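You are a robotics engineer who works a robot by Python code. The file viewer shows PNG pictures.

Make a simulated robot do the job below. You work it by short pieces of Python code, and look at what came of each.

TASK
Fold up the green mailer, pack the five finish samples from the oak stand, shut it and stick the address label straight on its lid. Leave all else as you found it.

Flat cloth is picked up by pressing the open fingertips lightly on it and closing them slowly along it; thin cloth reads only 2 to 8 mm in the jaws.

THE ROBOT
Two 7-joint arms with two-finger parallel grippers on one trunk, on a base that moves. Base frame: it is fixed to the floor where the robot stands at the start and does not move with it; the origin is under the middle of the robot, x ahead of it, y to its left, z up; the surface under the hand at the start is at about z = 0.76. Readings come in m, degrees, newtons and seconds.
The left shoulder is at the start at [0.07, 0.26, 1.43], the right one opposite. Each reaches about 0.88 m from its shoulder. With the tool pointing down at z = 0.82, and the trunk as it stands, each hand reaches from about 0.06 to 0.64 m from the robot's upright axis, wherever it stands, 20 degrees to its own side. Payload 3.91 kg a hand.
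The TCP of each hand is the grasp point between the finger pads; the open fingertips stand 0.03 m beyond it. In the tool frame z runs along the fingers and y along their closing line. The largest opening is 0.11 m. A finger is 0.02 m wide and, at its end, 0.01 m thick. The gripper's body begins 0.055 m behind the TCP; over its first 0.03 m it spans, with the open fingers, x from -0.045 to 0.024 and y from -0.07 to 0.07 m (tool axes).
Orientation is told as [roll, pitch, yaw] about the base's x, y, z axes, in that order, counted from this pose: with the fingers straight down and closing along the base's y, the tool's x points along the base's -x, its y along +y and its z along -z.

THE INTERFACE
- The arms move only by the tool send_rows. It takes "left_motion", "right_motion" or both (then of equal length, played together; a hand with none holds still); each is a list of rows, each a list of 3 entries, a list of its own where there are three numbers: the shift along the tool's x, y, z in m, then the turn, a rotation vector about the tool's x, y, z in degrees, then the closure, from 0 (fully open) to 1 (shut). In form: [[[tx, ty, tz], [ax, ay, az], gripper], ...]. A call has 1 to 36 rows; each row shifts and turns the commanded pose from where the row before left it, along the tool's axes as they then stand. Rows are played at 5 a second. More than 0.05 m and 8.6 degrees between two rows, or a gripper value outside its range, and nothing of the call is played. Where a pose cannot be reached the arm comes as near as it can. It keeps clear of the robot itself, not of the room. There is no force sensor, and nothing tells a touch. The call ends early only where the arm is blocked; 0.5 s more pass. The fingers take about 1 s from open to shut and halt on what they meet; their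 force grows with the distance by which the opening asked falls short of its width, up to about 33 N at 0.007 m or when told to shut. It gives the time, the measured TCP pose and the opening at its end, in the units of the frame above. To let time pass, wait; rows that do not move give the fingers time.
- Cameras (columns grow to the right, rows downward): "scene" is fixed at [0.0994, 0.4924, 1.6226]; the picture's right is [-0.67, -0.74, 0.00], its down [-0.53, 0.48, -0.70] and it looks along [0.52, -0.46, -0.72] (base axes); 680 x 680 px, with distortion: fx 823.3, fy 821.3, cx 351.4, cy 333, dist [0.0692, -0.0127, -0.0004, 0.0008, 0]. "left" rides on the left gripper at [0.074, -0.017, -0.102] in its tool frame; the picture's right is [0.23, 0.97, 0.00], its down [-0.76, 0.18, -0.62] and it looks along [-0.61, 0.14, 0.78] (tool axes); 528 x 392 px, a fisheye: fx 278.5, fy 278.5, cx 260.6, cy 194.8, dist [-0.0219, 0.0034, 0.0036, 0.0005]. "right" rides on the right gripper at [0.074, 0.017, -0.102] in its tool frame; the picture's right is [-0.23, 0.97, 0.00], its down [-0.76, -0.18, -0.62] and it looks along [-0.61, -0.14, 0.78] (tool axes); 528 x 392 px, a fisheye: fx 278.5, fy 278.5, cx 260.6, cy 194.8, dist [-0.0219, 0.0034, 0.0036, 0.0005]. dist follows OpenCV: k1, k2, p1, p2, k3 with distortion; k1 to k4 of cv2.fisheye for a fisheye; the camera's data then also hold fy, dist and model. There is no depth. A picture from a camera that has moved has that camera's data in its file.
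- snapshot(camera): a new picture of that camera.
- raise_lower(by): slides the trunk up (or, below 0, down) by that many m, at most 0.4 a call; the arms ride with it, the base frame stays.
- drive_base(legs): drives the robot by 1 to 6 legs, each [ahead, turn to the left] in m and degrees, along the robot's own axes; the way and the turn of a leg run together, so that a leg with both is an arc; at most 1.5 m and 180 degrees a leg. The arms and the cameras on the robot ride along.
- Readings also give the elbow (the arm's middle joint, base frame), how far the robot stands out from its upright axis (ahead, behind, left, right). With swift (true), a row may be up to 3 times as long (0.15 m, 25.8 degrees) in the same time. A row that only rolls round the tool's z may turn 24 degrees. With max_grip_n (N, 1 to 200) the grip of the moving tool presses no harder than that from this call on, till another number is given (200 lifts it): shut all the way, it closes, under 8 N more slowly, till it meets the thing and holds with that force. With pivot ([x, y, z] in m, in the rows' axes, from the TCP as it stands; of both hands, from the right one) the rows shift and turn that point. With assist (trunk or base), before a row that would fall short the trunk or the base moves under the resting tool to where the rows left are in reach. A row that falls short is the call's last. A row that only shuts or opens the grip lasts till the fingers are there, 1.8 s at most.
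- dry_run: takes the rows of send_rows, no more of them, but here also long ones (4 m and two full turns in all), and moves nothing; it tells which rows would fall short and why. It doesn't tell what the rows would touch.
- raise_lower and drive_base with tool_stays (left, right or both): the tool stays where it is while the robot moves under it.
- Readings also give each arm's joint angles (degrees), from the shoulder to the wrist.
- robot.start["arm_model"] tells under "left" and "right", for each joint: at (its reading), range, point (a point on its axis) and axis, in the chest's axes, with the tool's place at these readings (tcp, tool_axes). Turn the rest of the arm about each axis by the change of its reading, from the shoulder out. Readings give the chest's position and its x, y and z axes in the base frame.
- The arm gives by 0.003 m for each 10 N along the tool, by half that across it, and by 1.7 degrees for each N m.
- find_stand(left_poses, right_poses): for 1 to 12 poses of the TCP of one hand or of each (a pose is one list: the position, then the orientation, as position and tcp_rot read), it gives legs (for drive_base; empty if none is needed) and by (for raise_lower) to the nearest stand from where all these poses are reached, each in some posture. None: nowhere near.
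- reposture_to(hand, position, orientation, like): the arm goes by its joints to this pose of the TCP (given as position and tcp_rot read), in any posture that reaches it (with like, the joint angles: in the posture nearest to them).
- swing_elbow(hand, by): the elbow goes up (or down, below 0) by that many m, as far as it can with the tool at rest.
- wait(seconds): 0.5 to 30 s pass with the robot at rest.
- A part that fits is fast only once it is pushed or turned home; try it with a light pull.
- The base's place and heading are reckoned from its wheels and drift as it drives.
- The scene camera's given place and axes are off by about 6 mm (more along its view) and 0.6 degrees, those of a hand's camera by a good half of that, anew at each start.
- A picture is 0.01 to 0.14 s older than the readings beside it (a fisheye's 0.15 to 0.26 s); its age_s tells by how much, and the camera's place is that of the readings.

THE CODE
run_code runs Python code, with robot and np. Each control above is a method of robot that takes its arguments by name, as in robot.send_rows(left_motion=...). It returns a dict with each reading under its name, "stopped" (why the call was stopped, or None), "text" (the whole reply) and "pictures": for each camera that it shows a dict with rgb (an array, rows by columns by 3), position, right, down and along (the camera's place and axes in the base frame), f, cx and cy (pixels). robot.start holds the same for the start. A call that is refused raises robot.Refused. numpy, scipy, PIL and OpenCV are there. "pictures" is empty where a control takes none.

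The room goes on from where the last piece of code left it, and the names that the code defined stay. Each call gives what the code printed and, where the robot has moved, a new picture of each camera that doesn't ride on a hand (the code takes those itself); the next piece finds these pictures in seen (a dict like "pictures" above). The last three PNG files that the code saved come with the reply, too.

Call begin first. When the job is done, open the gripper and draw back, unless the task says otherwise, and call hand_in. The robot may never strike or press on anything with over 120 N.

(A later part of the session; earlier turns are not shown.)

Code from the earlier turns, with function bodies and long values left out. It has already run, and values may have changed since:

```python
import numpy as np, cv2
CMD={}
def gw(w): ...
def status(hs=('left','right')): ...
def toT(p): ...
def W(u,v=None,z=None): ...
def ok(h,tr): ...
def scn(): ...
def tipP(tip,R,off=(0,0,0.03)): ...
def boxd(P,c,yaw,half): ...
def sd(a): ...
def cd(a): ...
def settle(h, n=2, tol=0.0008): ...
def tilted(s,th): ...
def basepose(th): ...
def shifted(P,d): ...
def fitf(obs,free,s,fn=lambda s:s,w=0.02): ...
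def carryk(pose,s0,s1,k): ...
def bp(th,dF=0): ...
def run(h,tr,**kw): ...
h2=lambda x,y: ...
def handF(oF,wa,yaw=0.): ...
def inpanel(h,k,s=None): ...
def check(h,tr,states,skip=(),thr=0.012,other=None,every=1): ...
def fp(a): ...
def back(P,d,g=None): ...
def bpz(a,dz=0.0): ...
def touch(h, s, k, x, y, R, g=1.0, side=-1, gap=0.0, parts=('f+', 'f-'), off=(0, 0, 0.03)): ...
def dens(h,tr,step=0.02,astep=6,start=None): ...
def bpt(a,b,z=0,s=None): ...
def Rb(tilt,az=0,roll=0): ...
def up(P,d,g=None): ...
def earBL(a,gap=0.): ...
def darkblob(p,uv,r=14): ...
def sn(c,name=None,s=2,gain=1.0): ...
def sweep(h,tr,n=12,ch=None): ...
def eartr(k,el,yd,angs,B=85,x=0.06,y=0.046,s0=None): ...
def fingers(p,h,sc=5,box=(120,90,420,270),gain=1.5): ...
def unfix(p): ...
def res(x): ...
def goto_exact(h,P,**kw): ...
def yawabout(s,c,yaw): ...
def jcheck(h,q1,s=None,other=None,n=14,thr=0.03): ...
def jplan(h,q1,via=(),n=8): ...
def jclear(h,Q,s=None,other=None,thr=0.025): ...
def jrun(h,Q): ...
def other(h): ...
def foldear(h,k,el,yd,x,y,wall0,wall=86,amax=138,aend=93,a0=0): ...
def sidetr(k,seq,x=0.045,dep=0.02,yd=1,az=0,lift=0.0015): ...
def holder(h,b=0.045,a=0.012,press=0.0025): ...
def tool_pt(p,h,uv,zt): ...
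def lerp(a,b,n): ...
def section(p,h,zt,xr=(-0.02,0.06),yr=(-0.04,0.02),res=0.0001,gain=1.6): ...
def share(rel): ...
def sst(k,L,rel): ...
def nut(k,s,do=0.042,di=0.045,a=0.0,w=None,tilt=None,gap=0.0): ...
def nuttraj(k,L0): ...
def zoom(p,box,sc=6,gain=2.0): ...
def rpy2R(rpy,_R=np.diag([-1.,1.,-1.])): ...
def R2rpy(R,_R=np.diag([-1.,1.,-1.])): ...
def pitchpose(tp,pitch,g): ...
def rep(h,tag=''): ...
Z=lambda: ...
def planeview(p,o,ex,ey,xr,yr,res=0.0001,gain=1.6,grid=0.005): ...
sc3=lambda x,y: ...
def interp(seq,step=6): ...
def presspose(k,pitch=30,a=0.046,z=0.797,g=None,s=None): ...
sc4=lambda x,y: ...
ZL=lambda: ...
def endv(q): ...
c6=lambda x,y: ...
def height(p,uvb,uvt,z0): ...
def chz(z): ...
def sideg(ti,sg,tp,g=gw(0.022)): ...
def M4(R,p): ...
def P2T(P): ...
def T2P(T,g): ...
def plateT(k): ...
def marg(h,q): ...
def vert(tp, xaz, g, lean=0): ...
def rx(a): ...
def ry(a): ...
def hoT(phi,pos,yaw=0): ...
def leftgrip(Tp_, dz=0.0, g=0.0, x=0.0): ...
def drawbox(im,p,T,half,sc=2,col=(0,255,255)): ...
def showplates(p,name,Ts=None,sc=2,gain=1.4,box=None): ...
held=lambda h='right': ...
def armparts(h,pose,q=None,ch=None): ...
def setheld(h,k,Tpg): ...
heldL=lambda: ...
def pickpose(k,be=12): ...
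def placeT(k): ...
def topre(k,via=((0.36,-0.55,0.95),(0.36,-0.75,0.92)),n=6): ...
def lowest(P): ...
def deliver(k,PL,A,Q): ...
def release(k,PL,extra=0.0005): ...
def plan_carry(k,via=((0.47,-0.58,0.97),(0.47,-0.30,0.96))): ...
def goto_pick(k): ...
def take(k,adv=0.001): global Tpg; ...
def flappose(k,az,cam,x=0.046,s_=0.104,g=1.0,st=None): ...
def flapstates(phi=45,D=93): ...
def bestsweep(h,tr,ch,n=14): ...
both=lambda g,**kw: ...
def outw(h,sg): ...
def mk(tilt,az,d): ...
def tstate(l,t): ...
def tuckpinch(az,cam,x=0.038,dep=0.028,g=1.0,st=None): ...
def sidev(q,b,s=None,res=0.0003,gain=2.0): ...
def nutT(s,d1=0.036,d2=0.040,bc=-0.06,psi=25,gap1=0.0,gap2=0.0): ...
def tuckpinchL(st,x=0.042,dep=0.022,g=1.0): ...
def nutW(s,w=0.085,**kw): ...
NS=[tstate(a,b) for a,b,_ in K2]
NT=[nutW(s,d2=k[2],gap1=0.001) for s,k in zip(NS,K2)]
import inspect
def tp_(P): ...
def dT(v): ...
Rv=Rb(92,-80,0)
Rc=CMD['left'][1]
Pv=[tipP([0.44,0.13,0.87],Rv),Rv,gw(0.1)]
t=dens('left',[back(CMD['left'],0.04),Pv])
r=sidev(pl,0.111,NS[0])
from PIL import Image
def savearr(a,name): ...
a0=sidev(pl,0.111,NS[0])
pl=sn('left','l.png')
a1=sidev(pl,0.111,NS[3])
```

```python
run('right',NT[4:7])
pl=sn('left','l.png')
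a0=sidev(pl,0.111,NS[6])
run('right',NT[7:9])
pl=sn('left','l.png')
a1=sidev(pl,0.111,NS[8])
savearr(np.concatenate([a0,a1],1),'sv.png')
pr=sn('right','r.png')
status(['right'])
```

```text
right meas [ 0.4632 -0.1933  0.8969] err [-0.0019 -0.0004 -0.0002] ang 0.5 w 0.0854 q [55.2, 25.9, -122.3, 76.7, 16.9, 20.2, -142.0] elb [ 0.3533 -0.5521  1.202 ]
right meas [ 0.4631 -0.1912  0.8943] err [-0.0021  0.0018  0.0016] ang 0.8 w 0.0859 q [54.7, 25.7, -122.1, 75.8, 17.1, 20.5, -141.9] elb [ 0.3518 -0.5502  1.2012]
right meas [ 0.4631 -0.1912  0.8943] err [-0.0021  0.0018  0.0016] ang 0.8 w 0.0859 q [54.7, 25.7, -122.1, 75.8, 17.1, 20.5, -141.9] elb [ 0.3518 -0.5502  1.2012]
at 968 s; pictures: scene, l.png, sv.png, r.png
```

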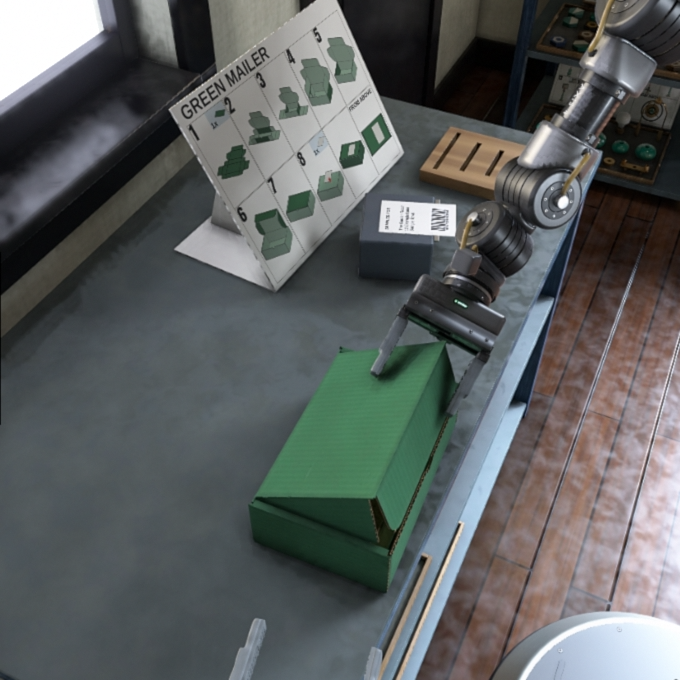

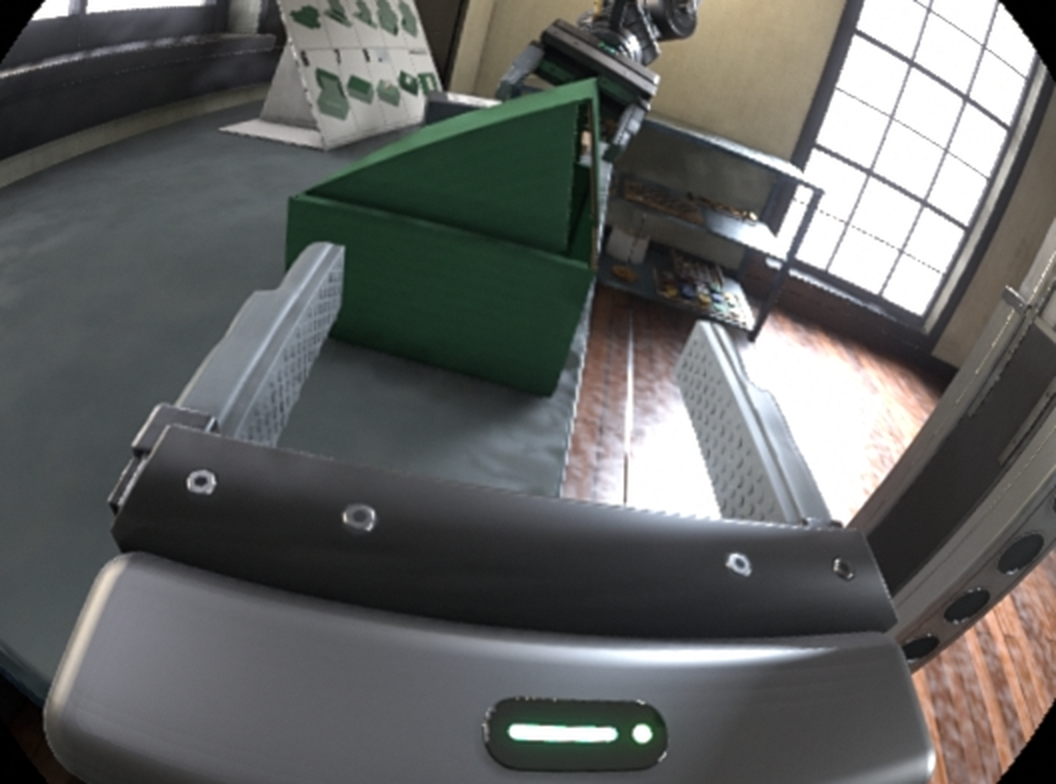

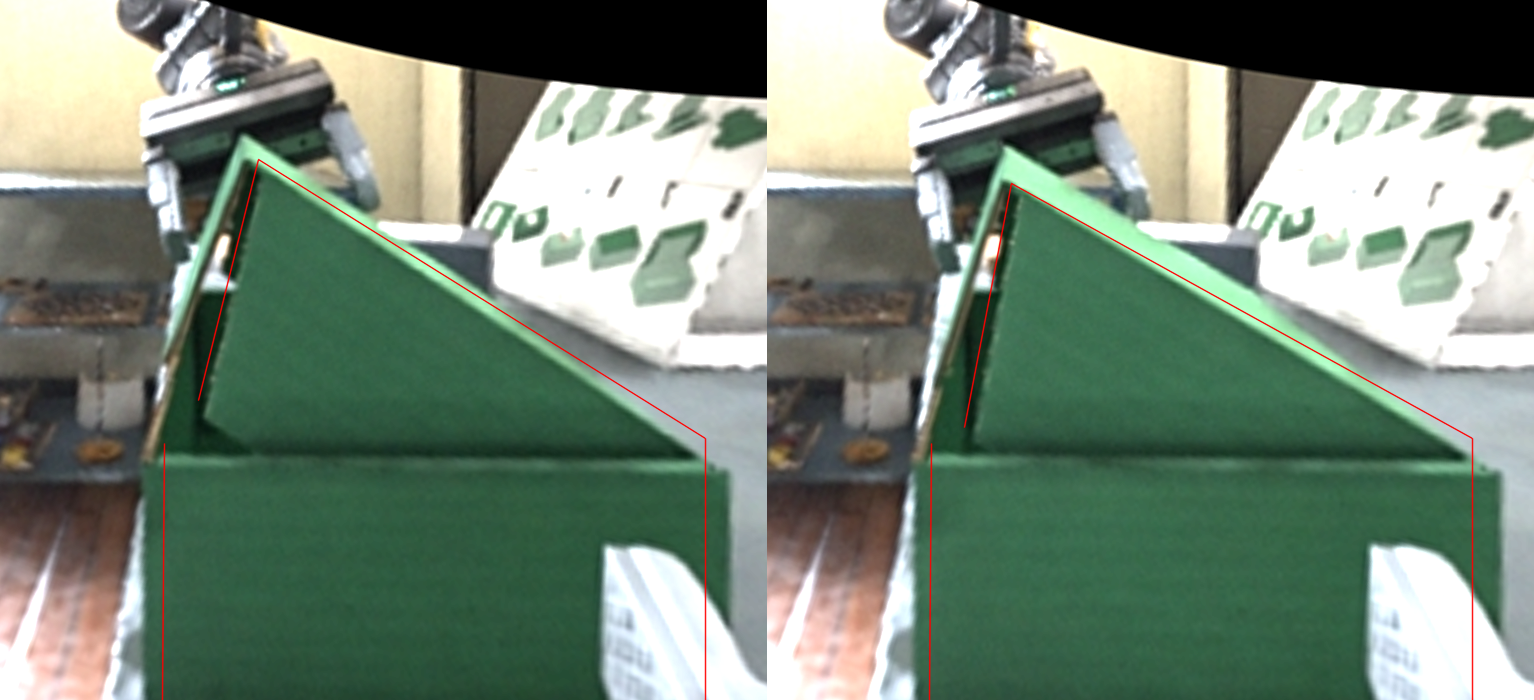

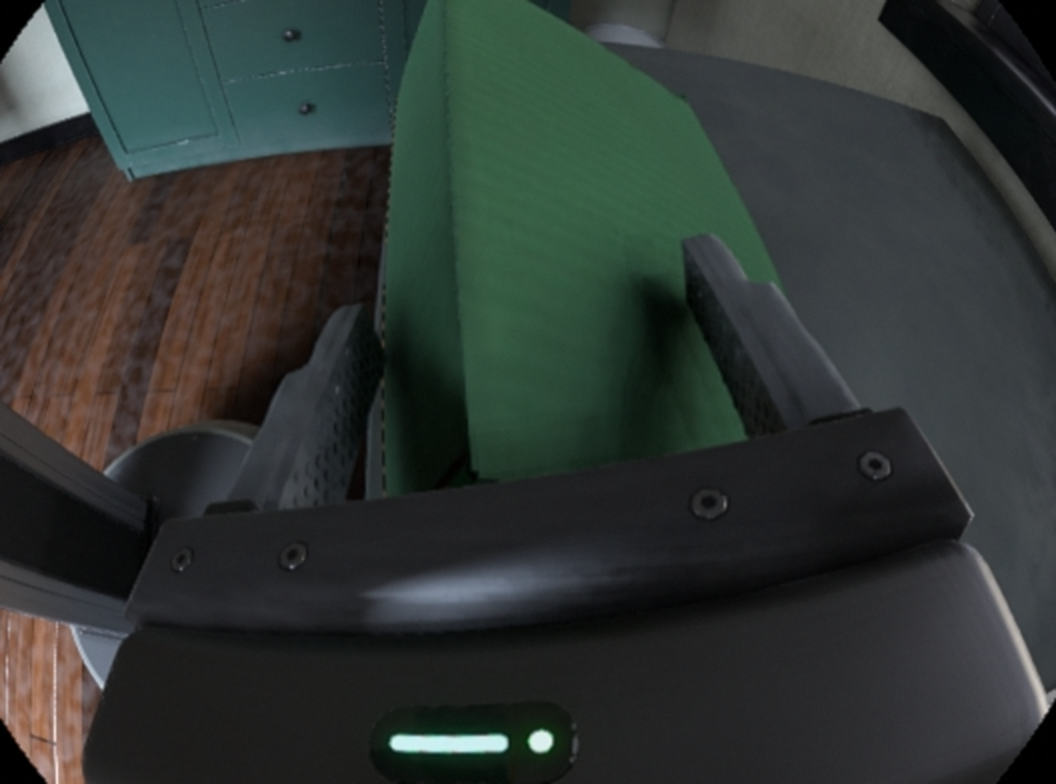

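```python
ps=sn('scene')
z1=zoom(ps,(350,330,490,570),sc=5,gain=1.6)
z2=zoom(pl,(260,30,340,150),sc=10,gain=2.0)
print(type(z1))
savearr(np.concatenate([z1,z2],1),'z.png')
```

```text
<class 'numpy.ndarray'>
at 968 s; pictures: z.png
```

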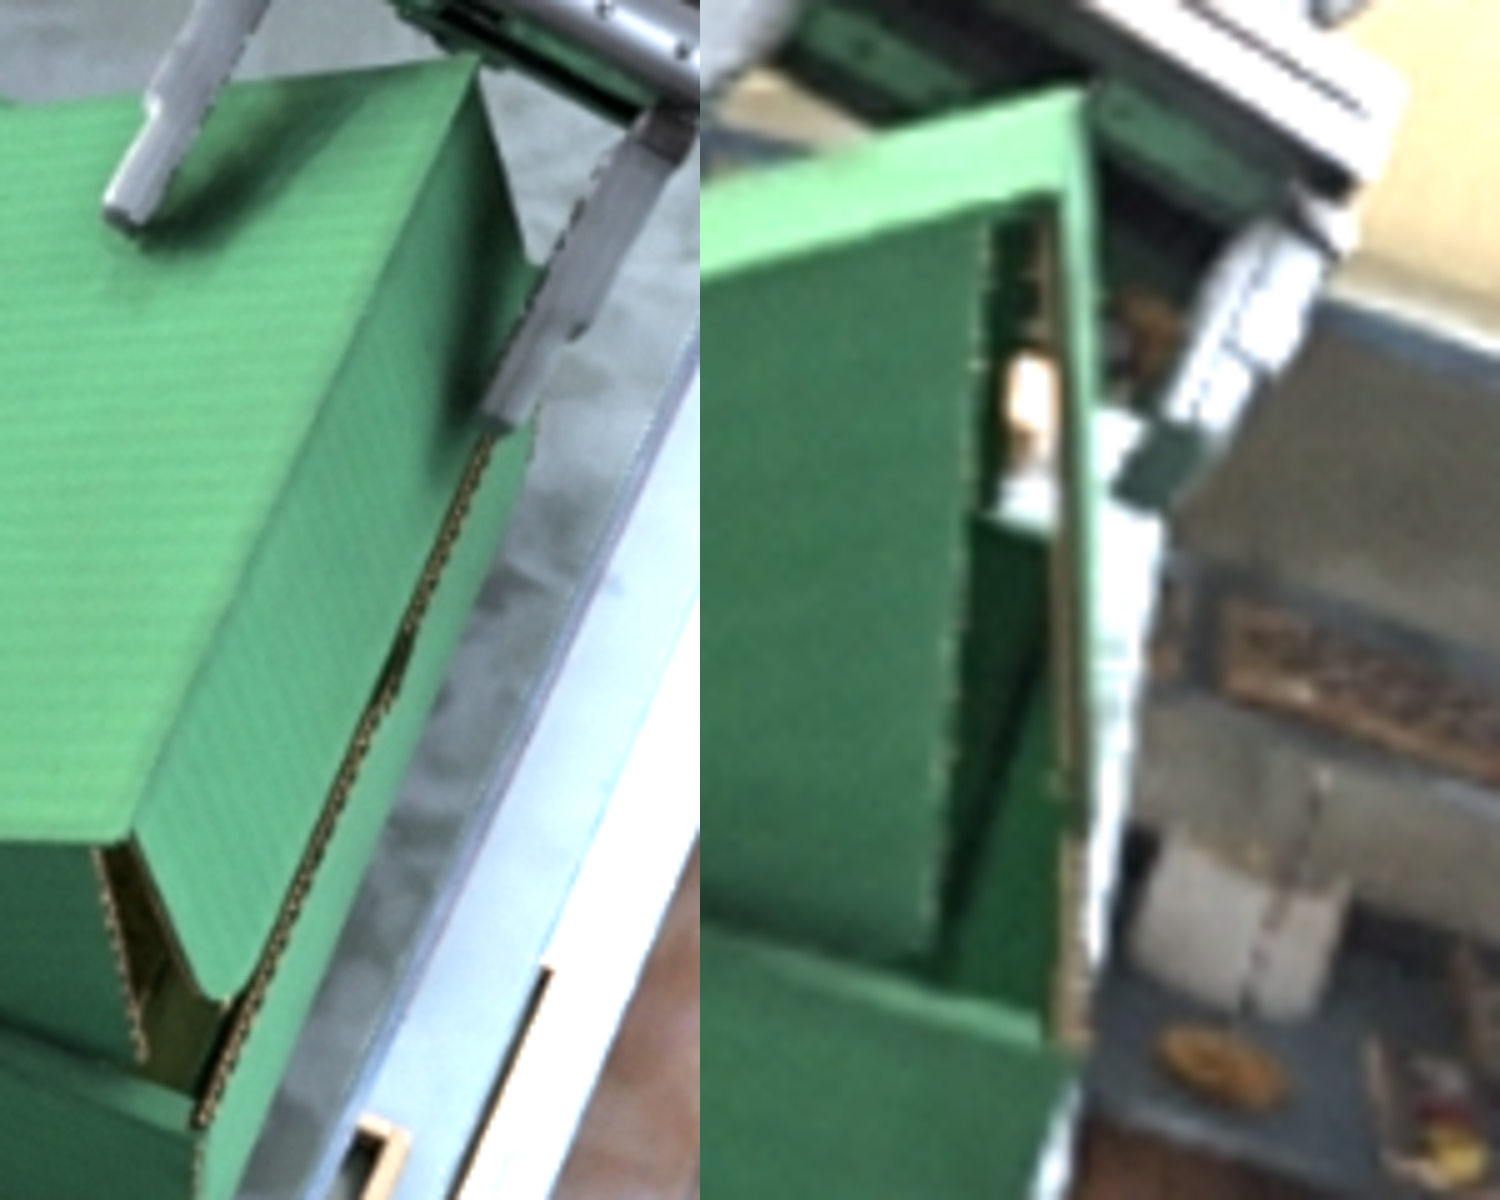

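```python
S2=[tstate(61,110.5),tstate(61,113)]
T2=[nutW(s) for s in S2]
for p in T2: print(np.round(tp_(p),4), round(p[2],3), np.round(dT(p[1][:,1]),2))
run('right',T2)
pl=sn('left'); ps=sn('scene'); pr=sn('right','r.png')
z1=zoom(ps,(350,330,490,570),sc=5,gain=1.6)
z2=zoom(pl,(260,30,340,150),sc=10,gain=2.0)
savearr(np.concatenate([z1,z2],1),'z.png')
```

```text
[ 0.4768 -0.1656  0.8865] 0.227 [ 1.    0.01 -0.01]
[ 0.4786 -0.1656  0.8859] 0.227 [ 1.    0.01 -0.01]
Traceback (most recent call last):
  File "code223", line 4, in <module>
    run('right',T2)
    ~~~^^^^^^^^^^^^
  File "code38", line 6, in run
    return play(**{h:tr},**kw)
Refused: row 1 steps farther than a row can; nothing moved
at 968 s; pictures: scene
```

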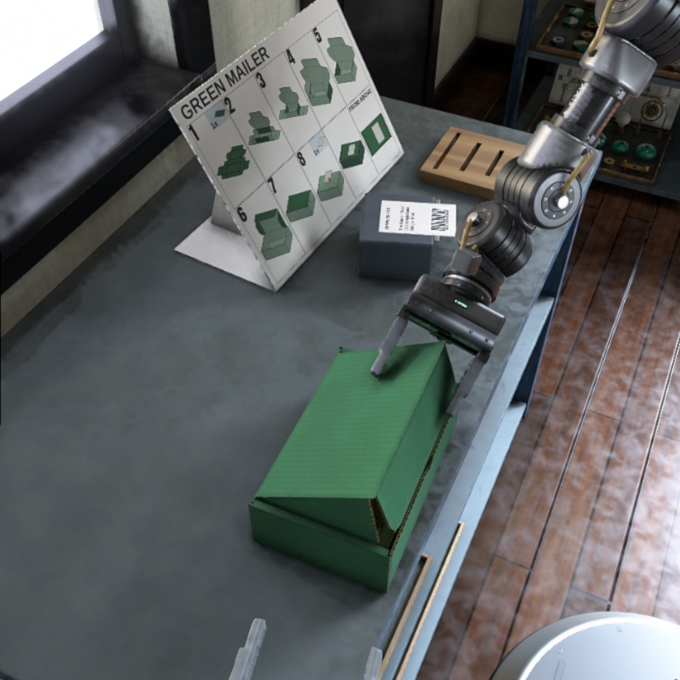

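```python
def tighter(P,d):
    return [P[0]+P[1][:,1]*d/2, P[1], gw(0.085-d)]
run('right',[tighter(NT[8],0.005),tighter(NT[8],0.005),tighter(NT[8],0.005)])
pl=sn('left'); ps=sn('scene'); pr=sn('right','r.png')
z1=zoom(ps,(350,330,490,570),sc=5,gain=1.6)
z2=zoom(pl,(260,30,340,150),sc=10,gain=2.0)
savearr(np.concatenate([z1,z2],1),'z.png')
```

```text
right meas [ 0.466  -0.193   0.8948] err [-0.0016 -0.0001  0.0015] ang 0.5 w 0.0781 q [54.9, 25.5, -121.9, 75.2, 16.5, 21.1, -141.1] elb [ 0.353  -0.5491  1.2008]
at 969 s; pictures: scene, r.png, z.png
```

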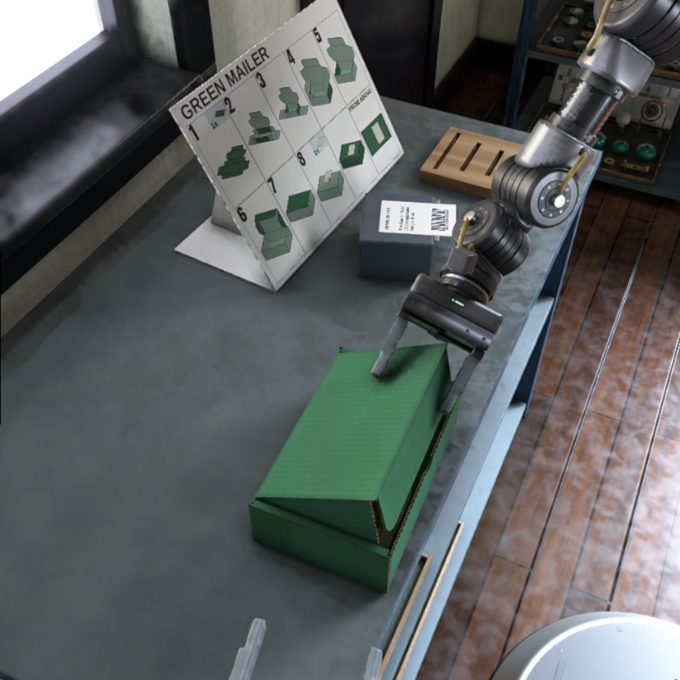

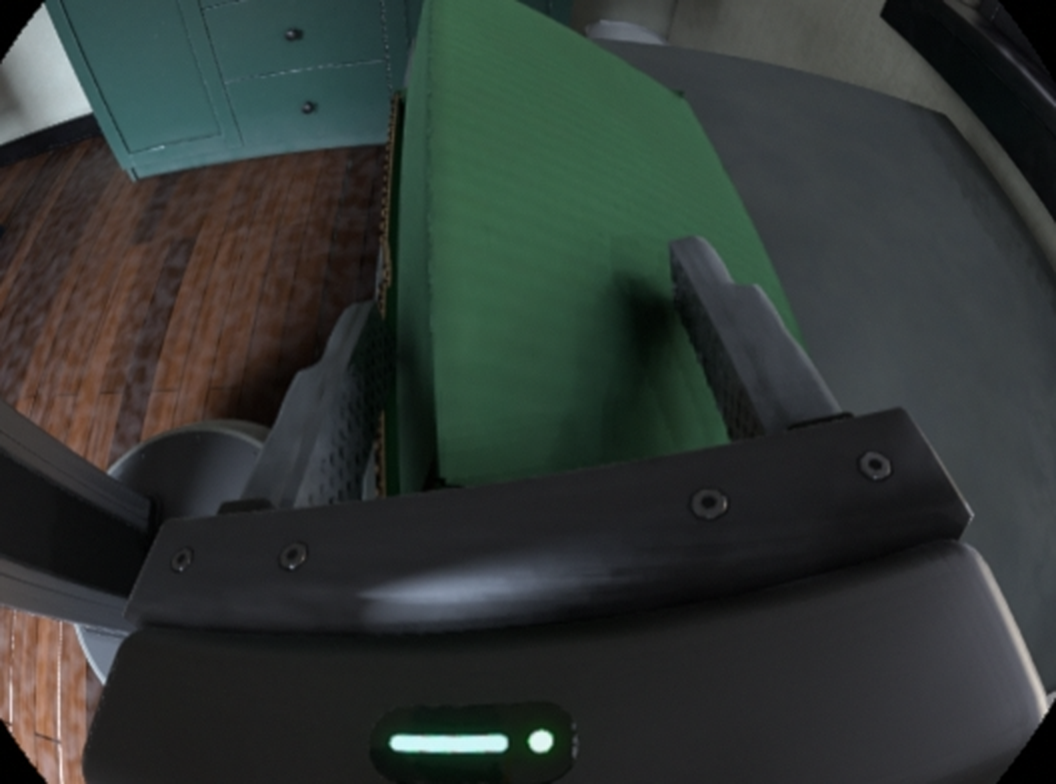

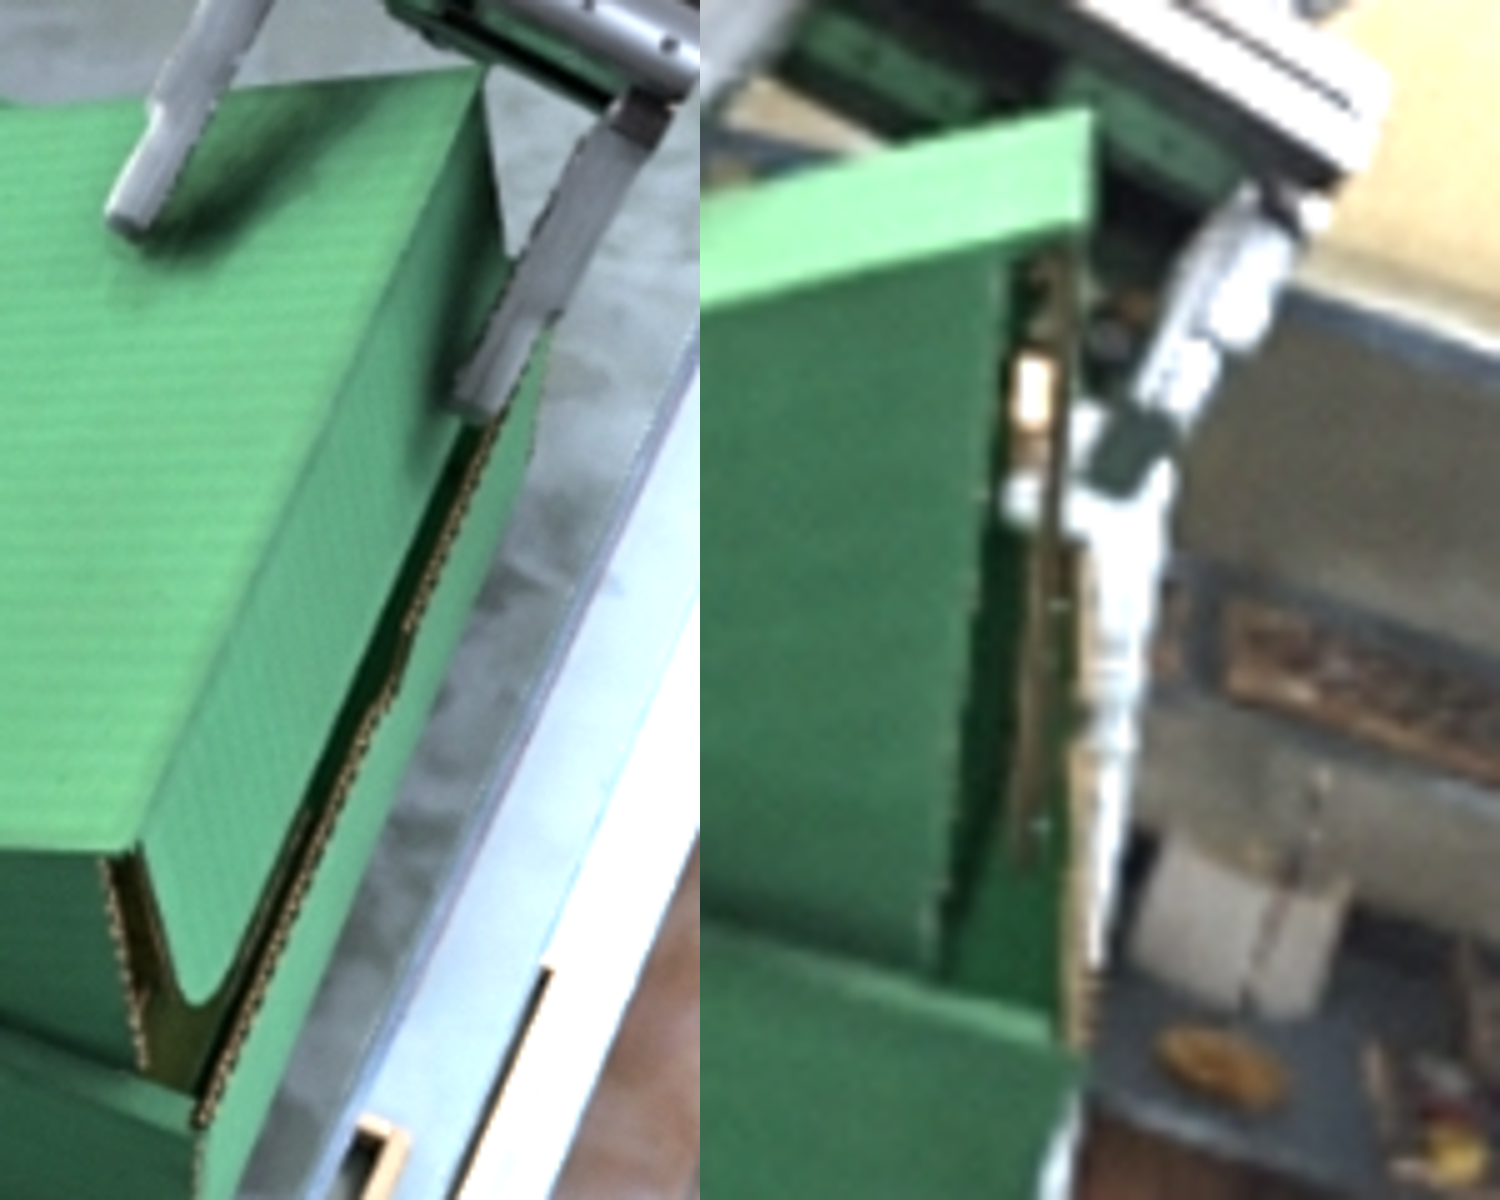

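```python
run('right',[tighter(p,0.005) for p in NT[9:15]])
pl=sn('left'); ps=sn('scene'); pr=sn('right','r.png')
z1=zoom(ps,(350,330,490,570),sc=5,gain=1.6)
z2=zoom(pl,(260,30,340,150),sc=10,gain=2.0)
savearr(np.concatenate([z1,z2],1),'z.png')
savearr(sidev(pl,0.111,NS[14]),'sv.png')
```

```text
right meas [ 0.4695 -0.1938  0.8866] err [ 0.0011 -0.0009  0.0016] ang 0.4 w 0.0808 q [54.6, 24.4, -120.8, 71.9, 13.6, 24.8, -135.6] elb [ 0.3537 -0.5436  1.1984]
at 970 s; pictures: scene, r.png, z.png, sv.png
```

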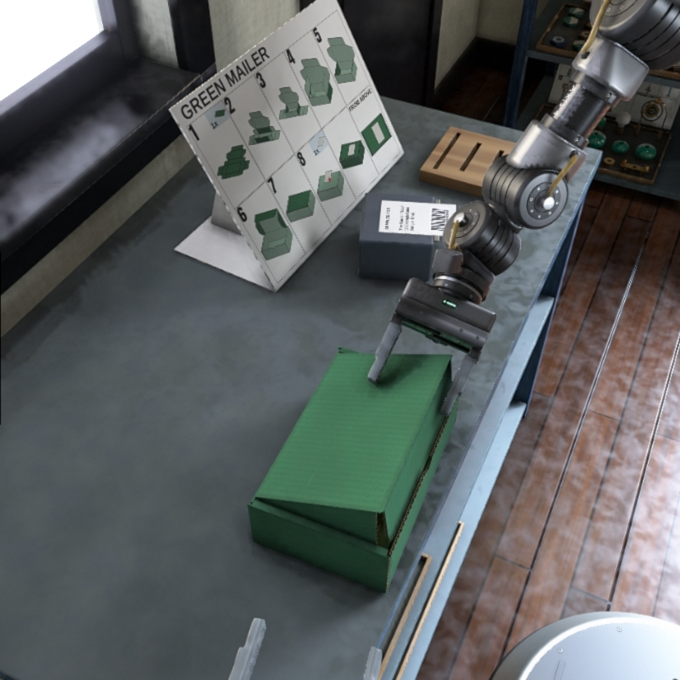

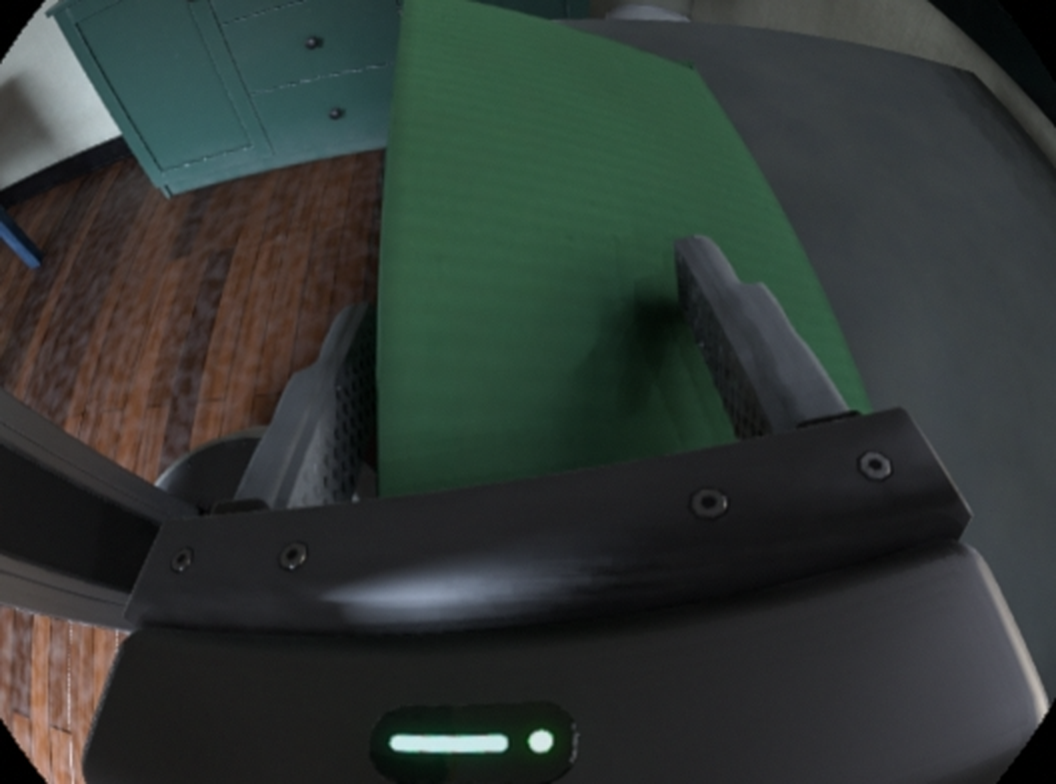

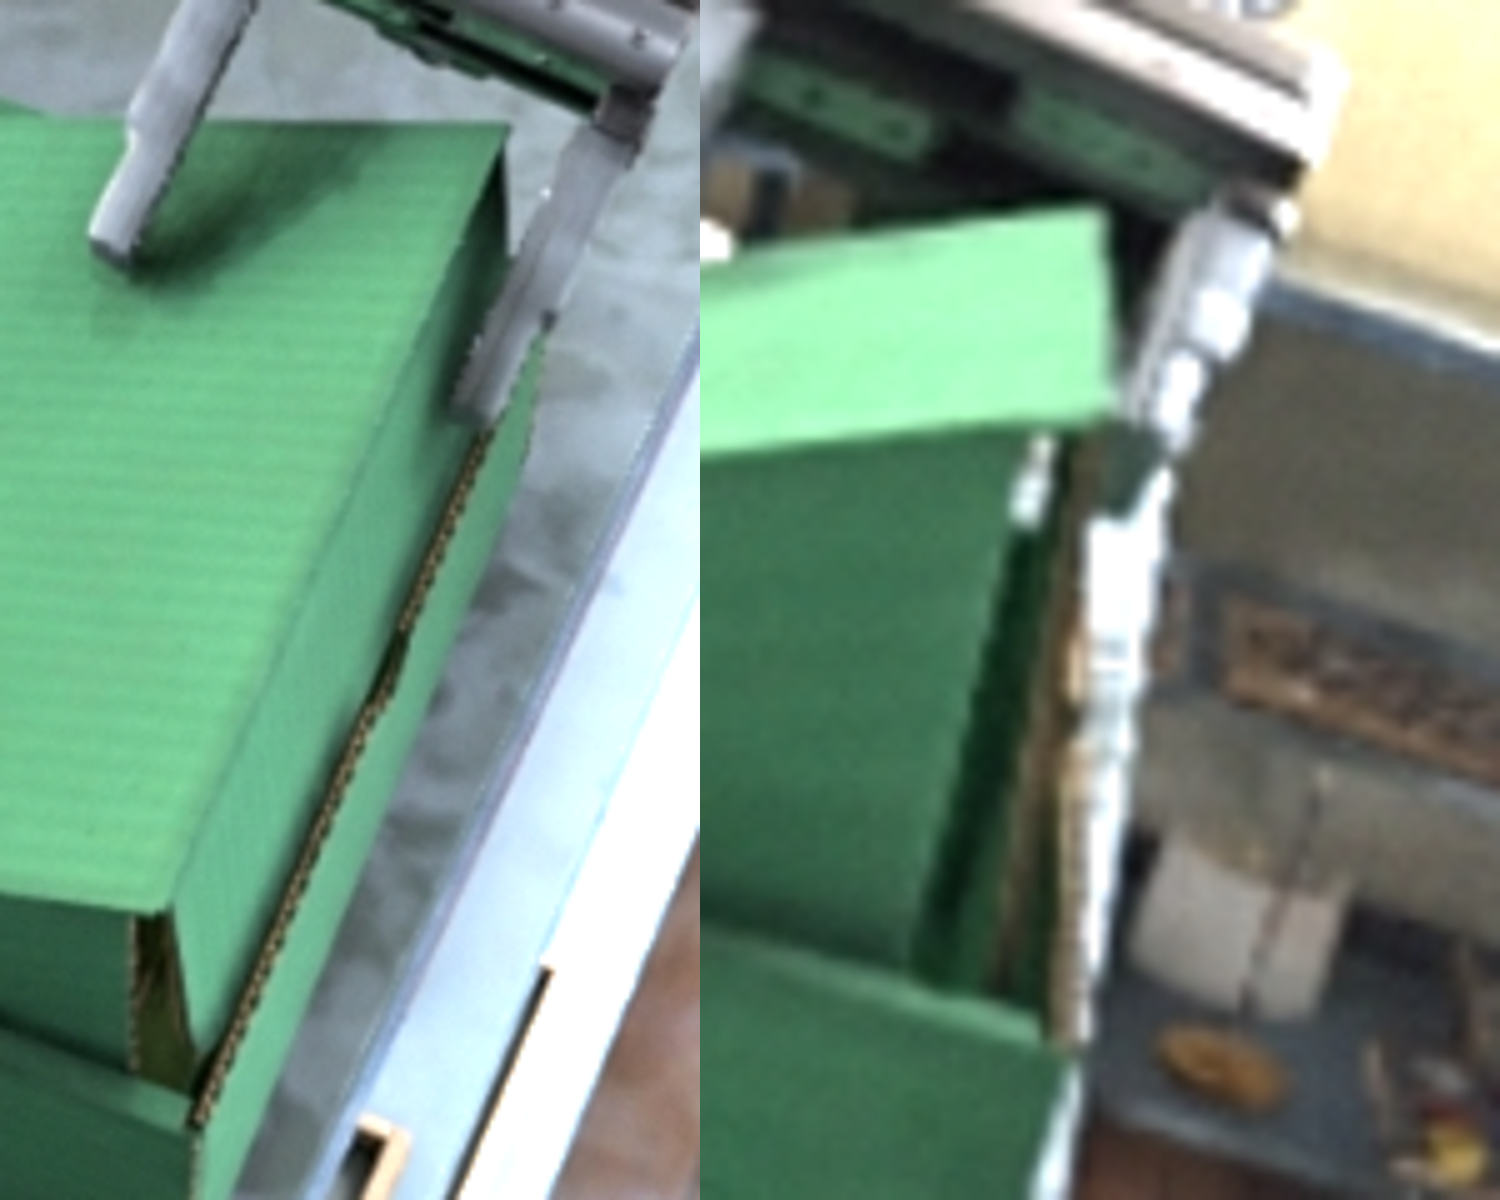

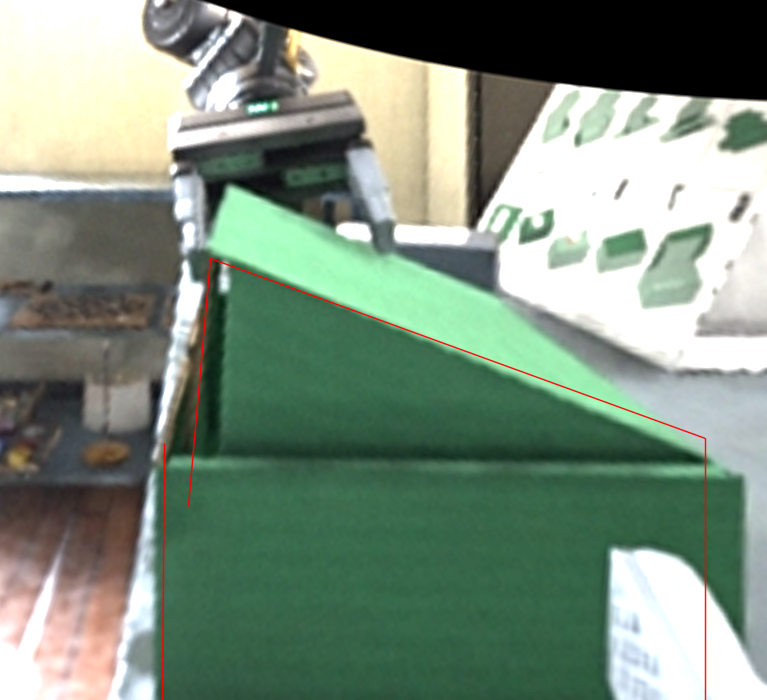

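```python
def dW(d): return W(*d)-W(0,0,0)
P70=tighter(NT[14],0.005)
op=[tighter(NT[14],d) for d in (0.0,-0.005,-0.01,-0.015,-0.02,-0.025,-0.025)]
run('right',op)
Po=op[-1]
def lidshift(L,d=0.073,L0=70):
    f=lambda a: np.array([-d*np.cos(np.radians(90-a)),0,d*np.sin(np.radians(90-a))])
    return f(L)-f(L0)
DN=[[Po[0]+dW(lidshift(L)),Po[1],Po[2]] for L in range(72,91,2)]
ps=sn('scene'); z1=zoom(ps,(350,330,490,570),sc=5,gain=1.6)
run('right',DN[:5])
pl=sn('left'); ps=sn('scene')
z2=zoom(ps,(350,330,490,570),sc=5,gain=1.6)
savearr(np.concatenate([z1,z2],1),'z.png')
savearr(sidev(pl,0.111,tstate(80,97)),'sv.png')
```

```text
right meas [ 0.4557 -0.1931  0.8829] err [0.0021 0.     0.0001] ang 0.5 w 0.11 q [54.0, 25.2, -121.3, 74.3, 14.1, 22.7, -136.8] elb [ 0.3486 -0.5459  1.1949]
right meas [ 0.4506 -0.1932  0.8714] err [ 0.0003 -0.0001  0.0009] ang 0.6 w 0.11 q [52.3, 24.5, -121.2, 72.1, 14.8, 23.8, -137.4] elb [ 0.3455 -0.5441  1.1875]
at 973 s; pictures: scene, z.png, sv.png
```

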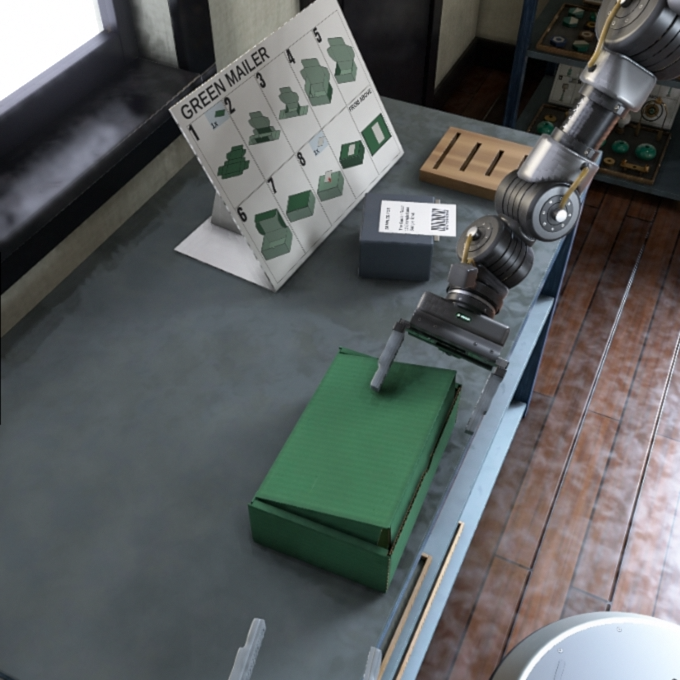

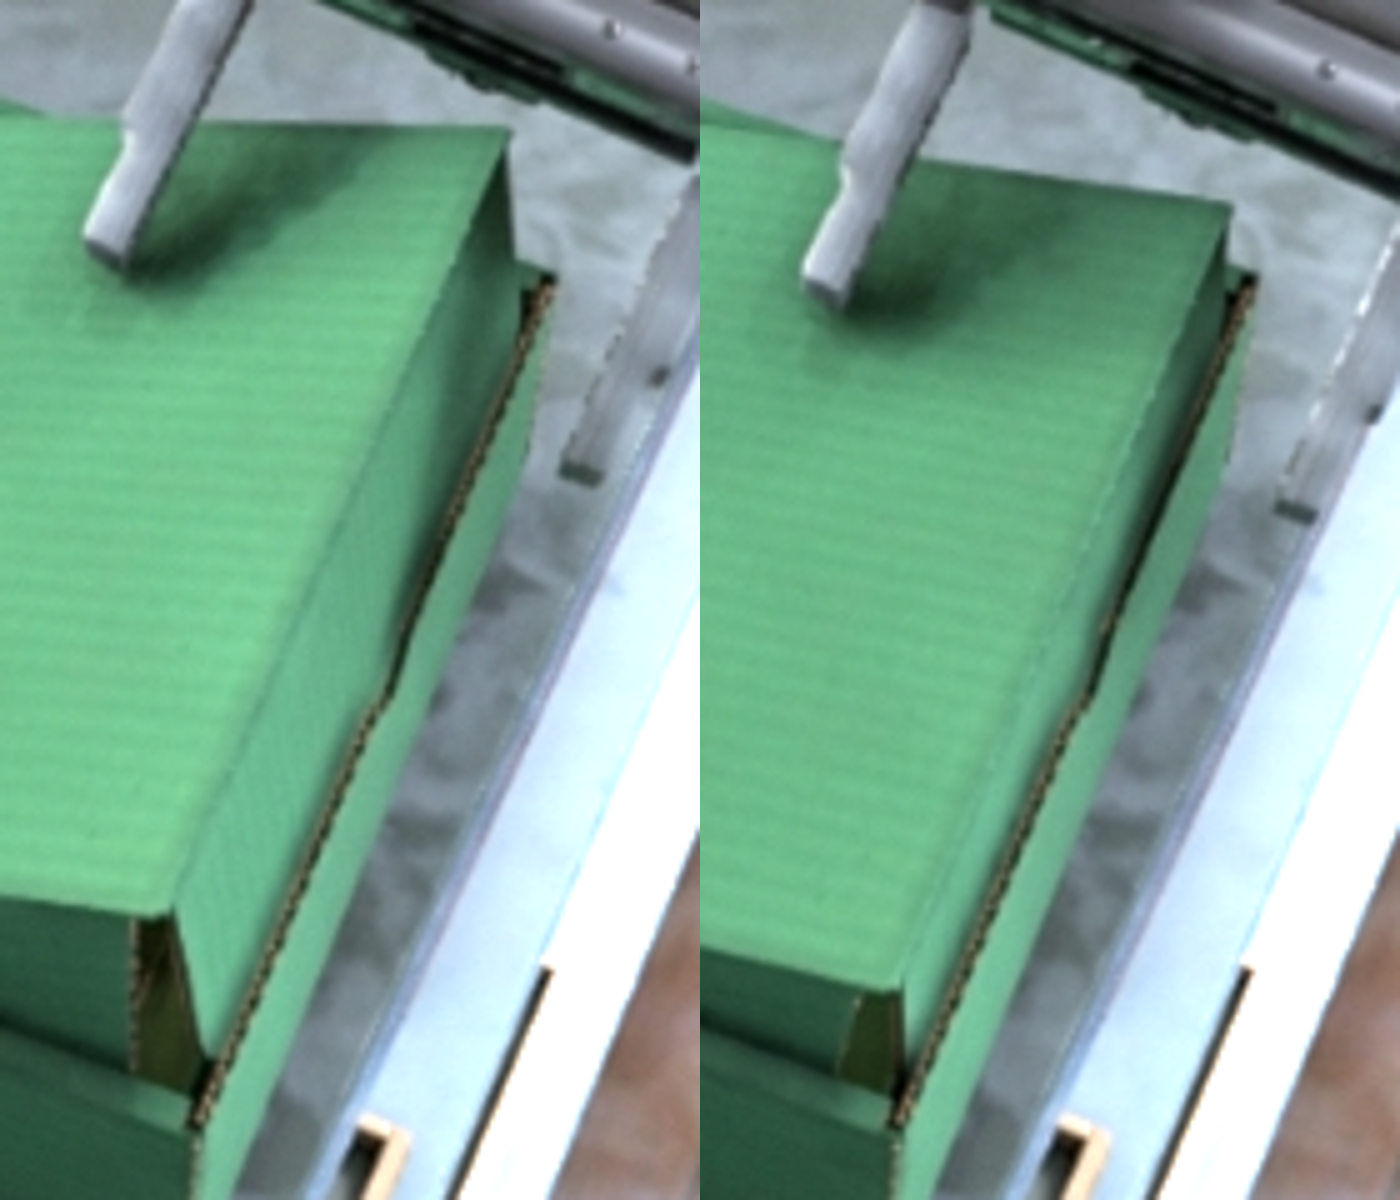

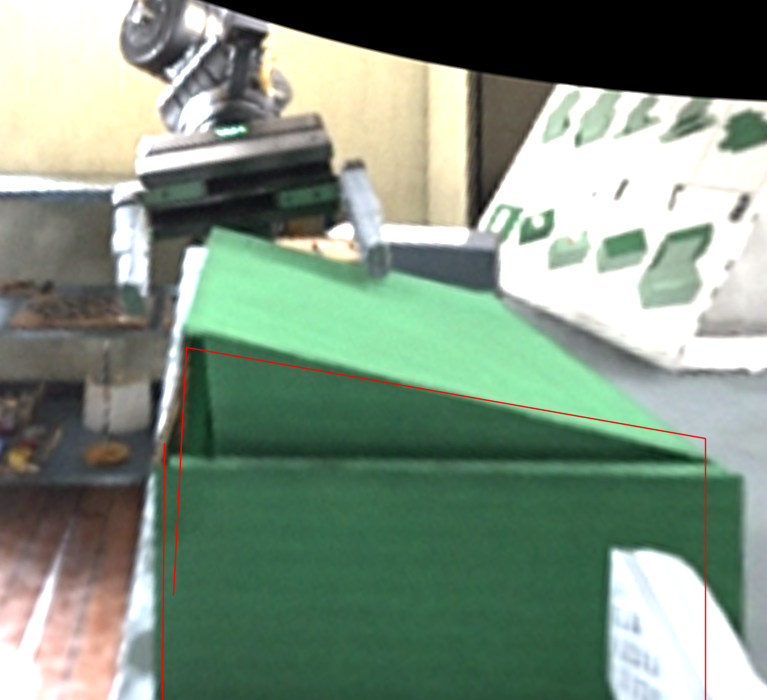

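```python
run('right',DN[5:8])
pl=sn('left'); a0=sidev(pl,0.111,tstate(86,92))
run('right',DN[8:])
pl=sn('left'); ps=sn('scene')
a1=sidev(pl,0.111,tstate(90,90))
savearr(np.concatenate([a0,a1],1),'sv.png')
savearr(zoom(ps,(230,320,490,610),sc=4,gain=1.6),'z.png')
```

```text
right meas [ 0.4505 -0.1928  0.8647] err [0.0011 0.0003 0.0018] ang 0.5 w 0.1096 q [51.4, 23.8, -121.0, 70.3, 15.1, 24.6, -137.4] elb [ 0.3444 -0.5408  1.1803]
right meas [ 0.449  -0.1934  0.8595] err [-0.0002 -0.0003  0.0017] ang 0.5 w 0.1096 q [50.7, 23.3, -120.9, 68.8, 15.3, 25.4, -137.5] elb [ 0.3381 -0.5347  1.1748]
at 975 s; pictures: scene, sv.png, z.png
```

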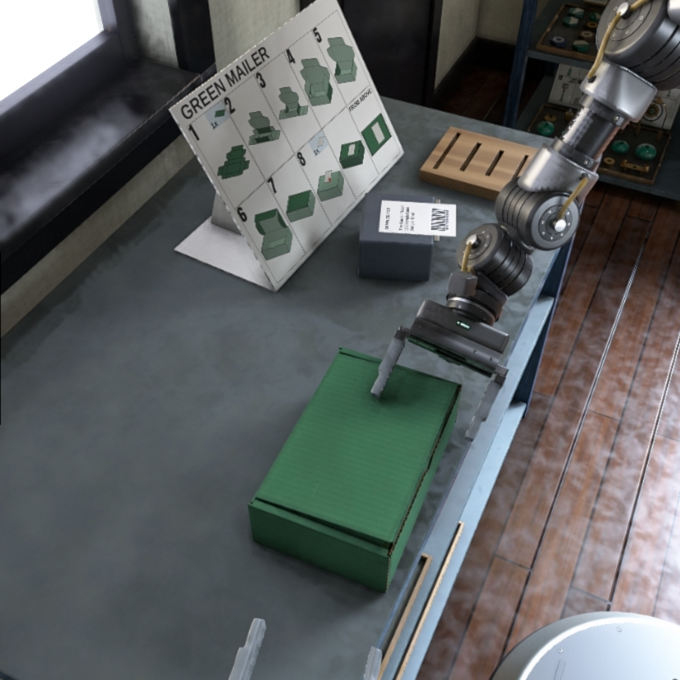

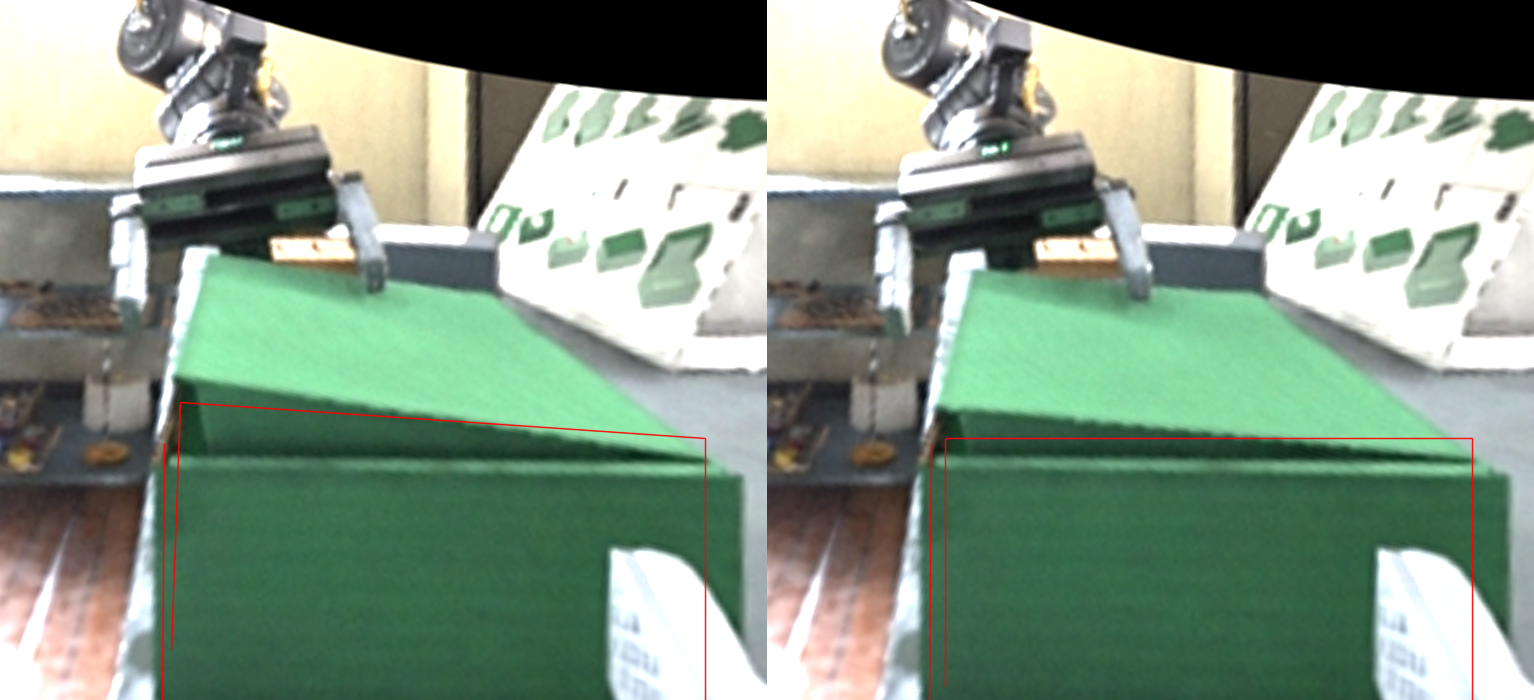

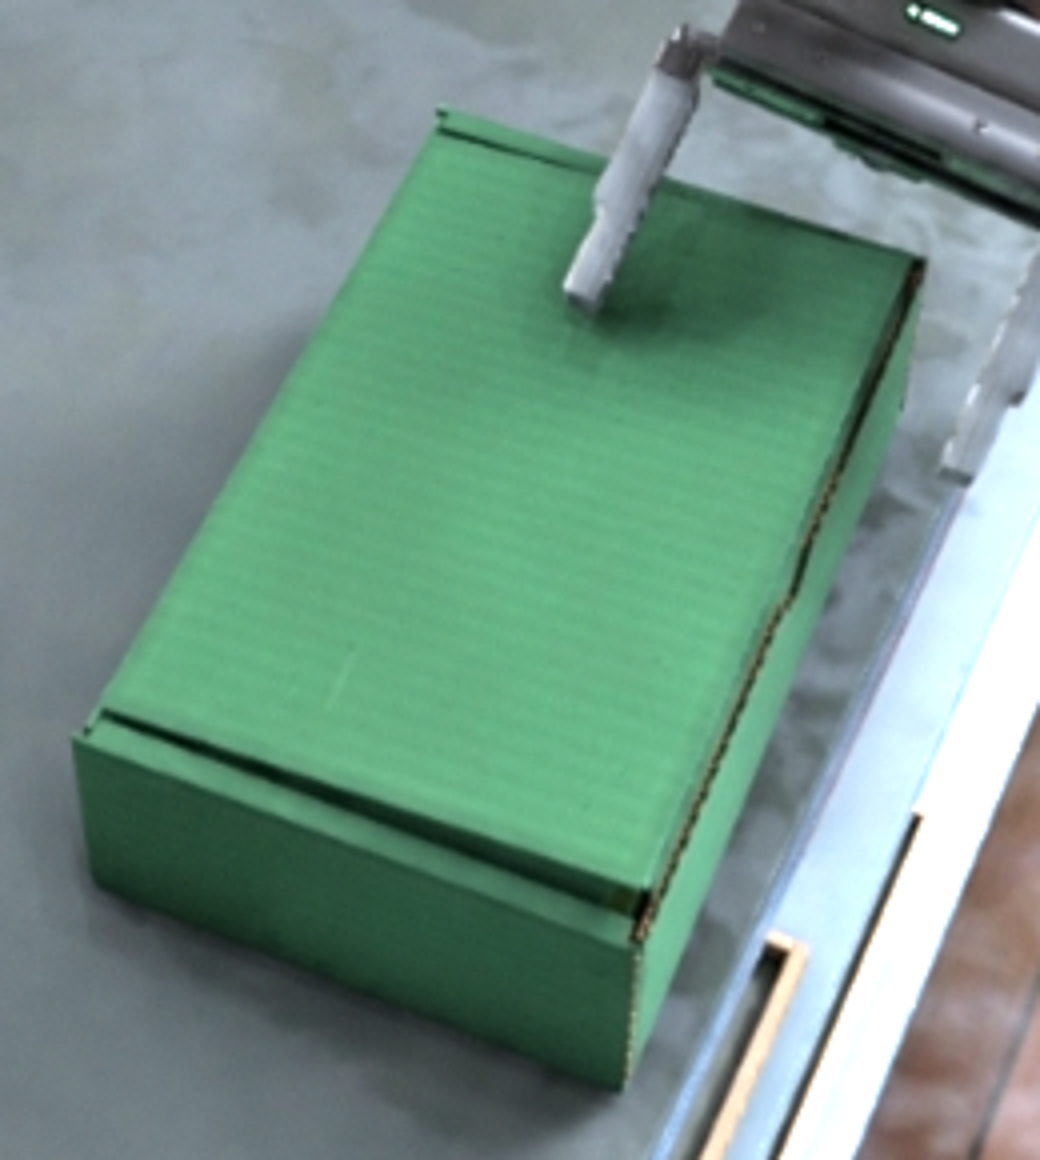

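```python
ims=[]
for k in range(3):
    P=CMD['right']
    run('right',[[P[0]+np.array([0,0,-0.002]),P[1],P[2]]]*2)
    pl=sn('left'); ims.append(sidev(pl,0.111,tstate(90,90))[230:520])
savearr(np.concatenate(ims,0),'sv.png')
ps=sn('scene')
savearr(zoom(ps,(230,320,490,610),sc=4,gain=1.6),'z.png')
```

```text
right meas [ 0.4491 -0.1932  0.859 ] err [-0.0001 -0.0001  0.0032] ang 0.6 w 0.1096 q [50.6, 23.2, -120.9, 68.5, 15.3, 25.5, -137.5] elb [ 0.3413 -0.5345  1.179 ]
right meas [ 0.4495 -0.1933  0.857 ] err [ 0.0003 -0.0002  0.0032] ang 0.5 w 0.1096 q [50.3, 23.1, -120.9, 68.2, 15.4, 25.7, -137.5] elb [ 0.3403 -0.5343  1.1739]
right meas [ 0.4475 -0.1926  0.8543] err [-0.0016  0.0005  0.0025] ang 0.4 w 0.1096 q [50.0, 22.8, -120.8, 67.6, 15.5, 26.0, -137.5] elb [ 0.3415 -0.5328  1.172 ]
at 977 s; pictures: scene, sv.png, z.png
```

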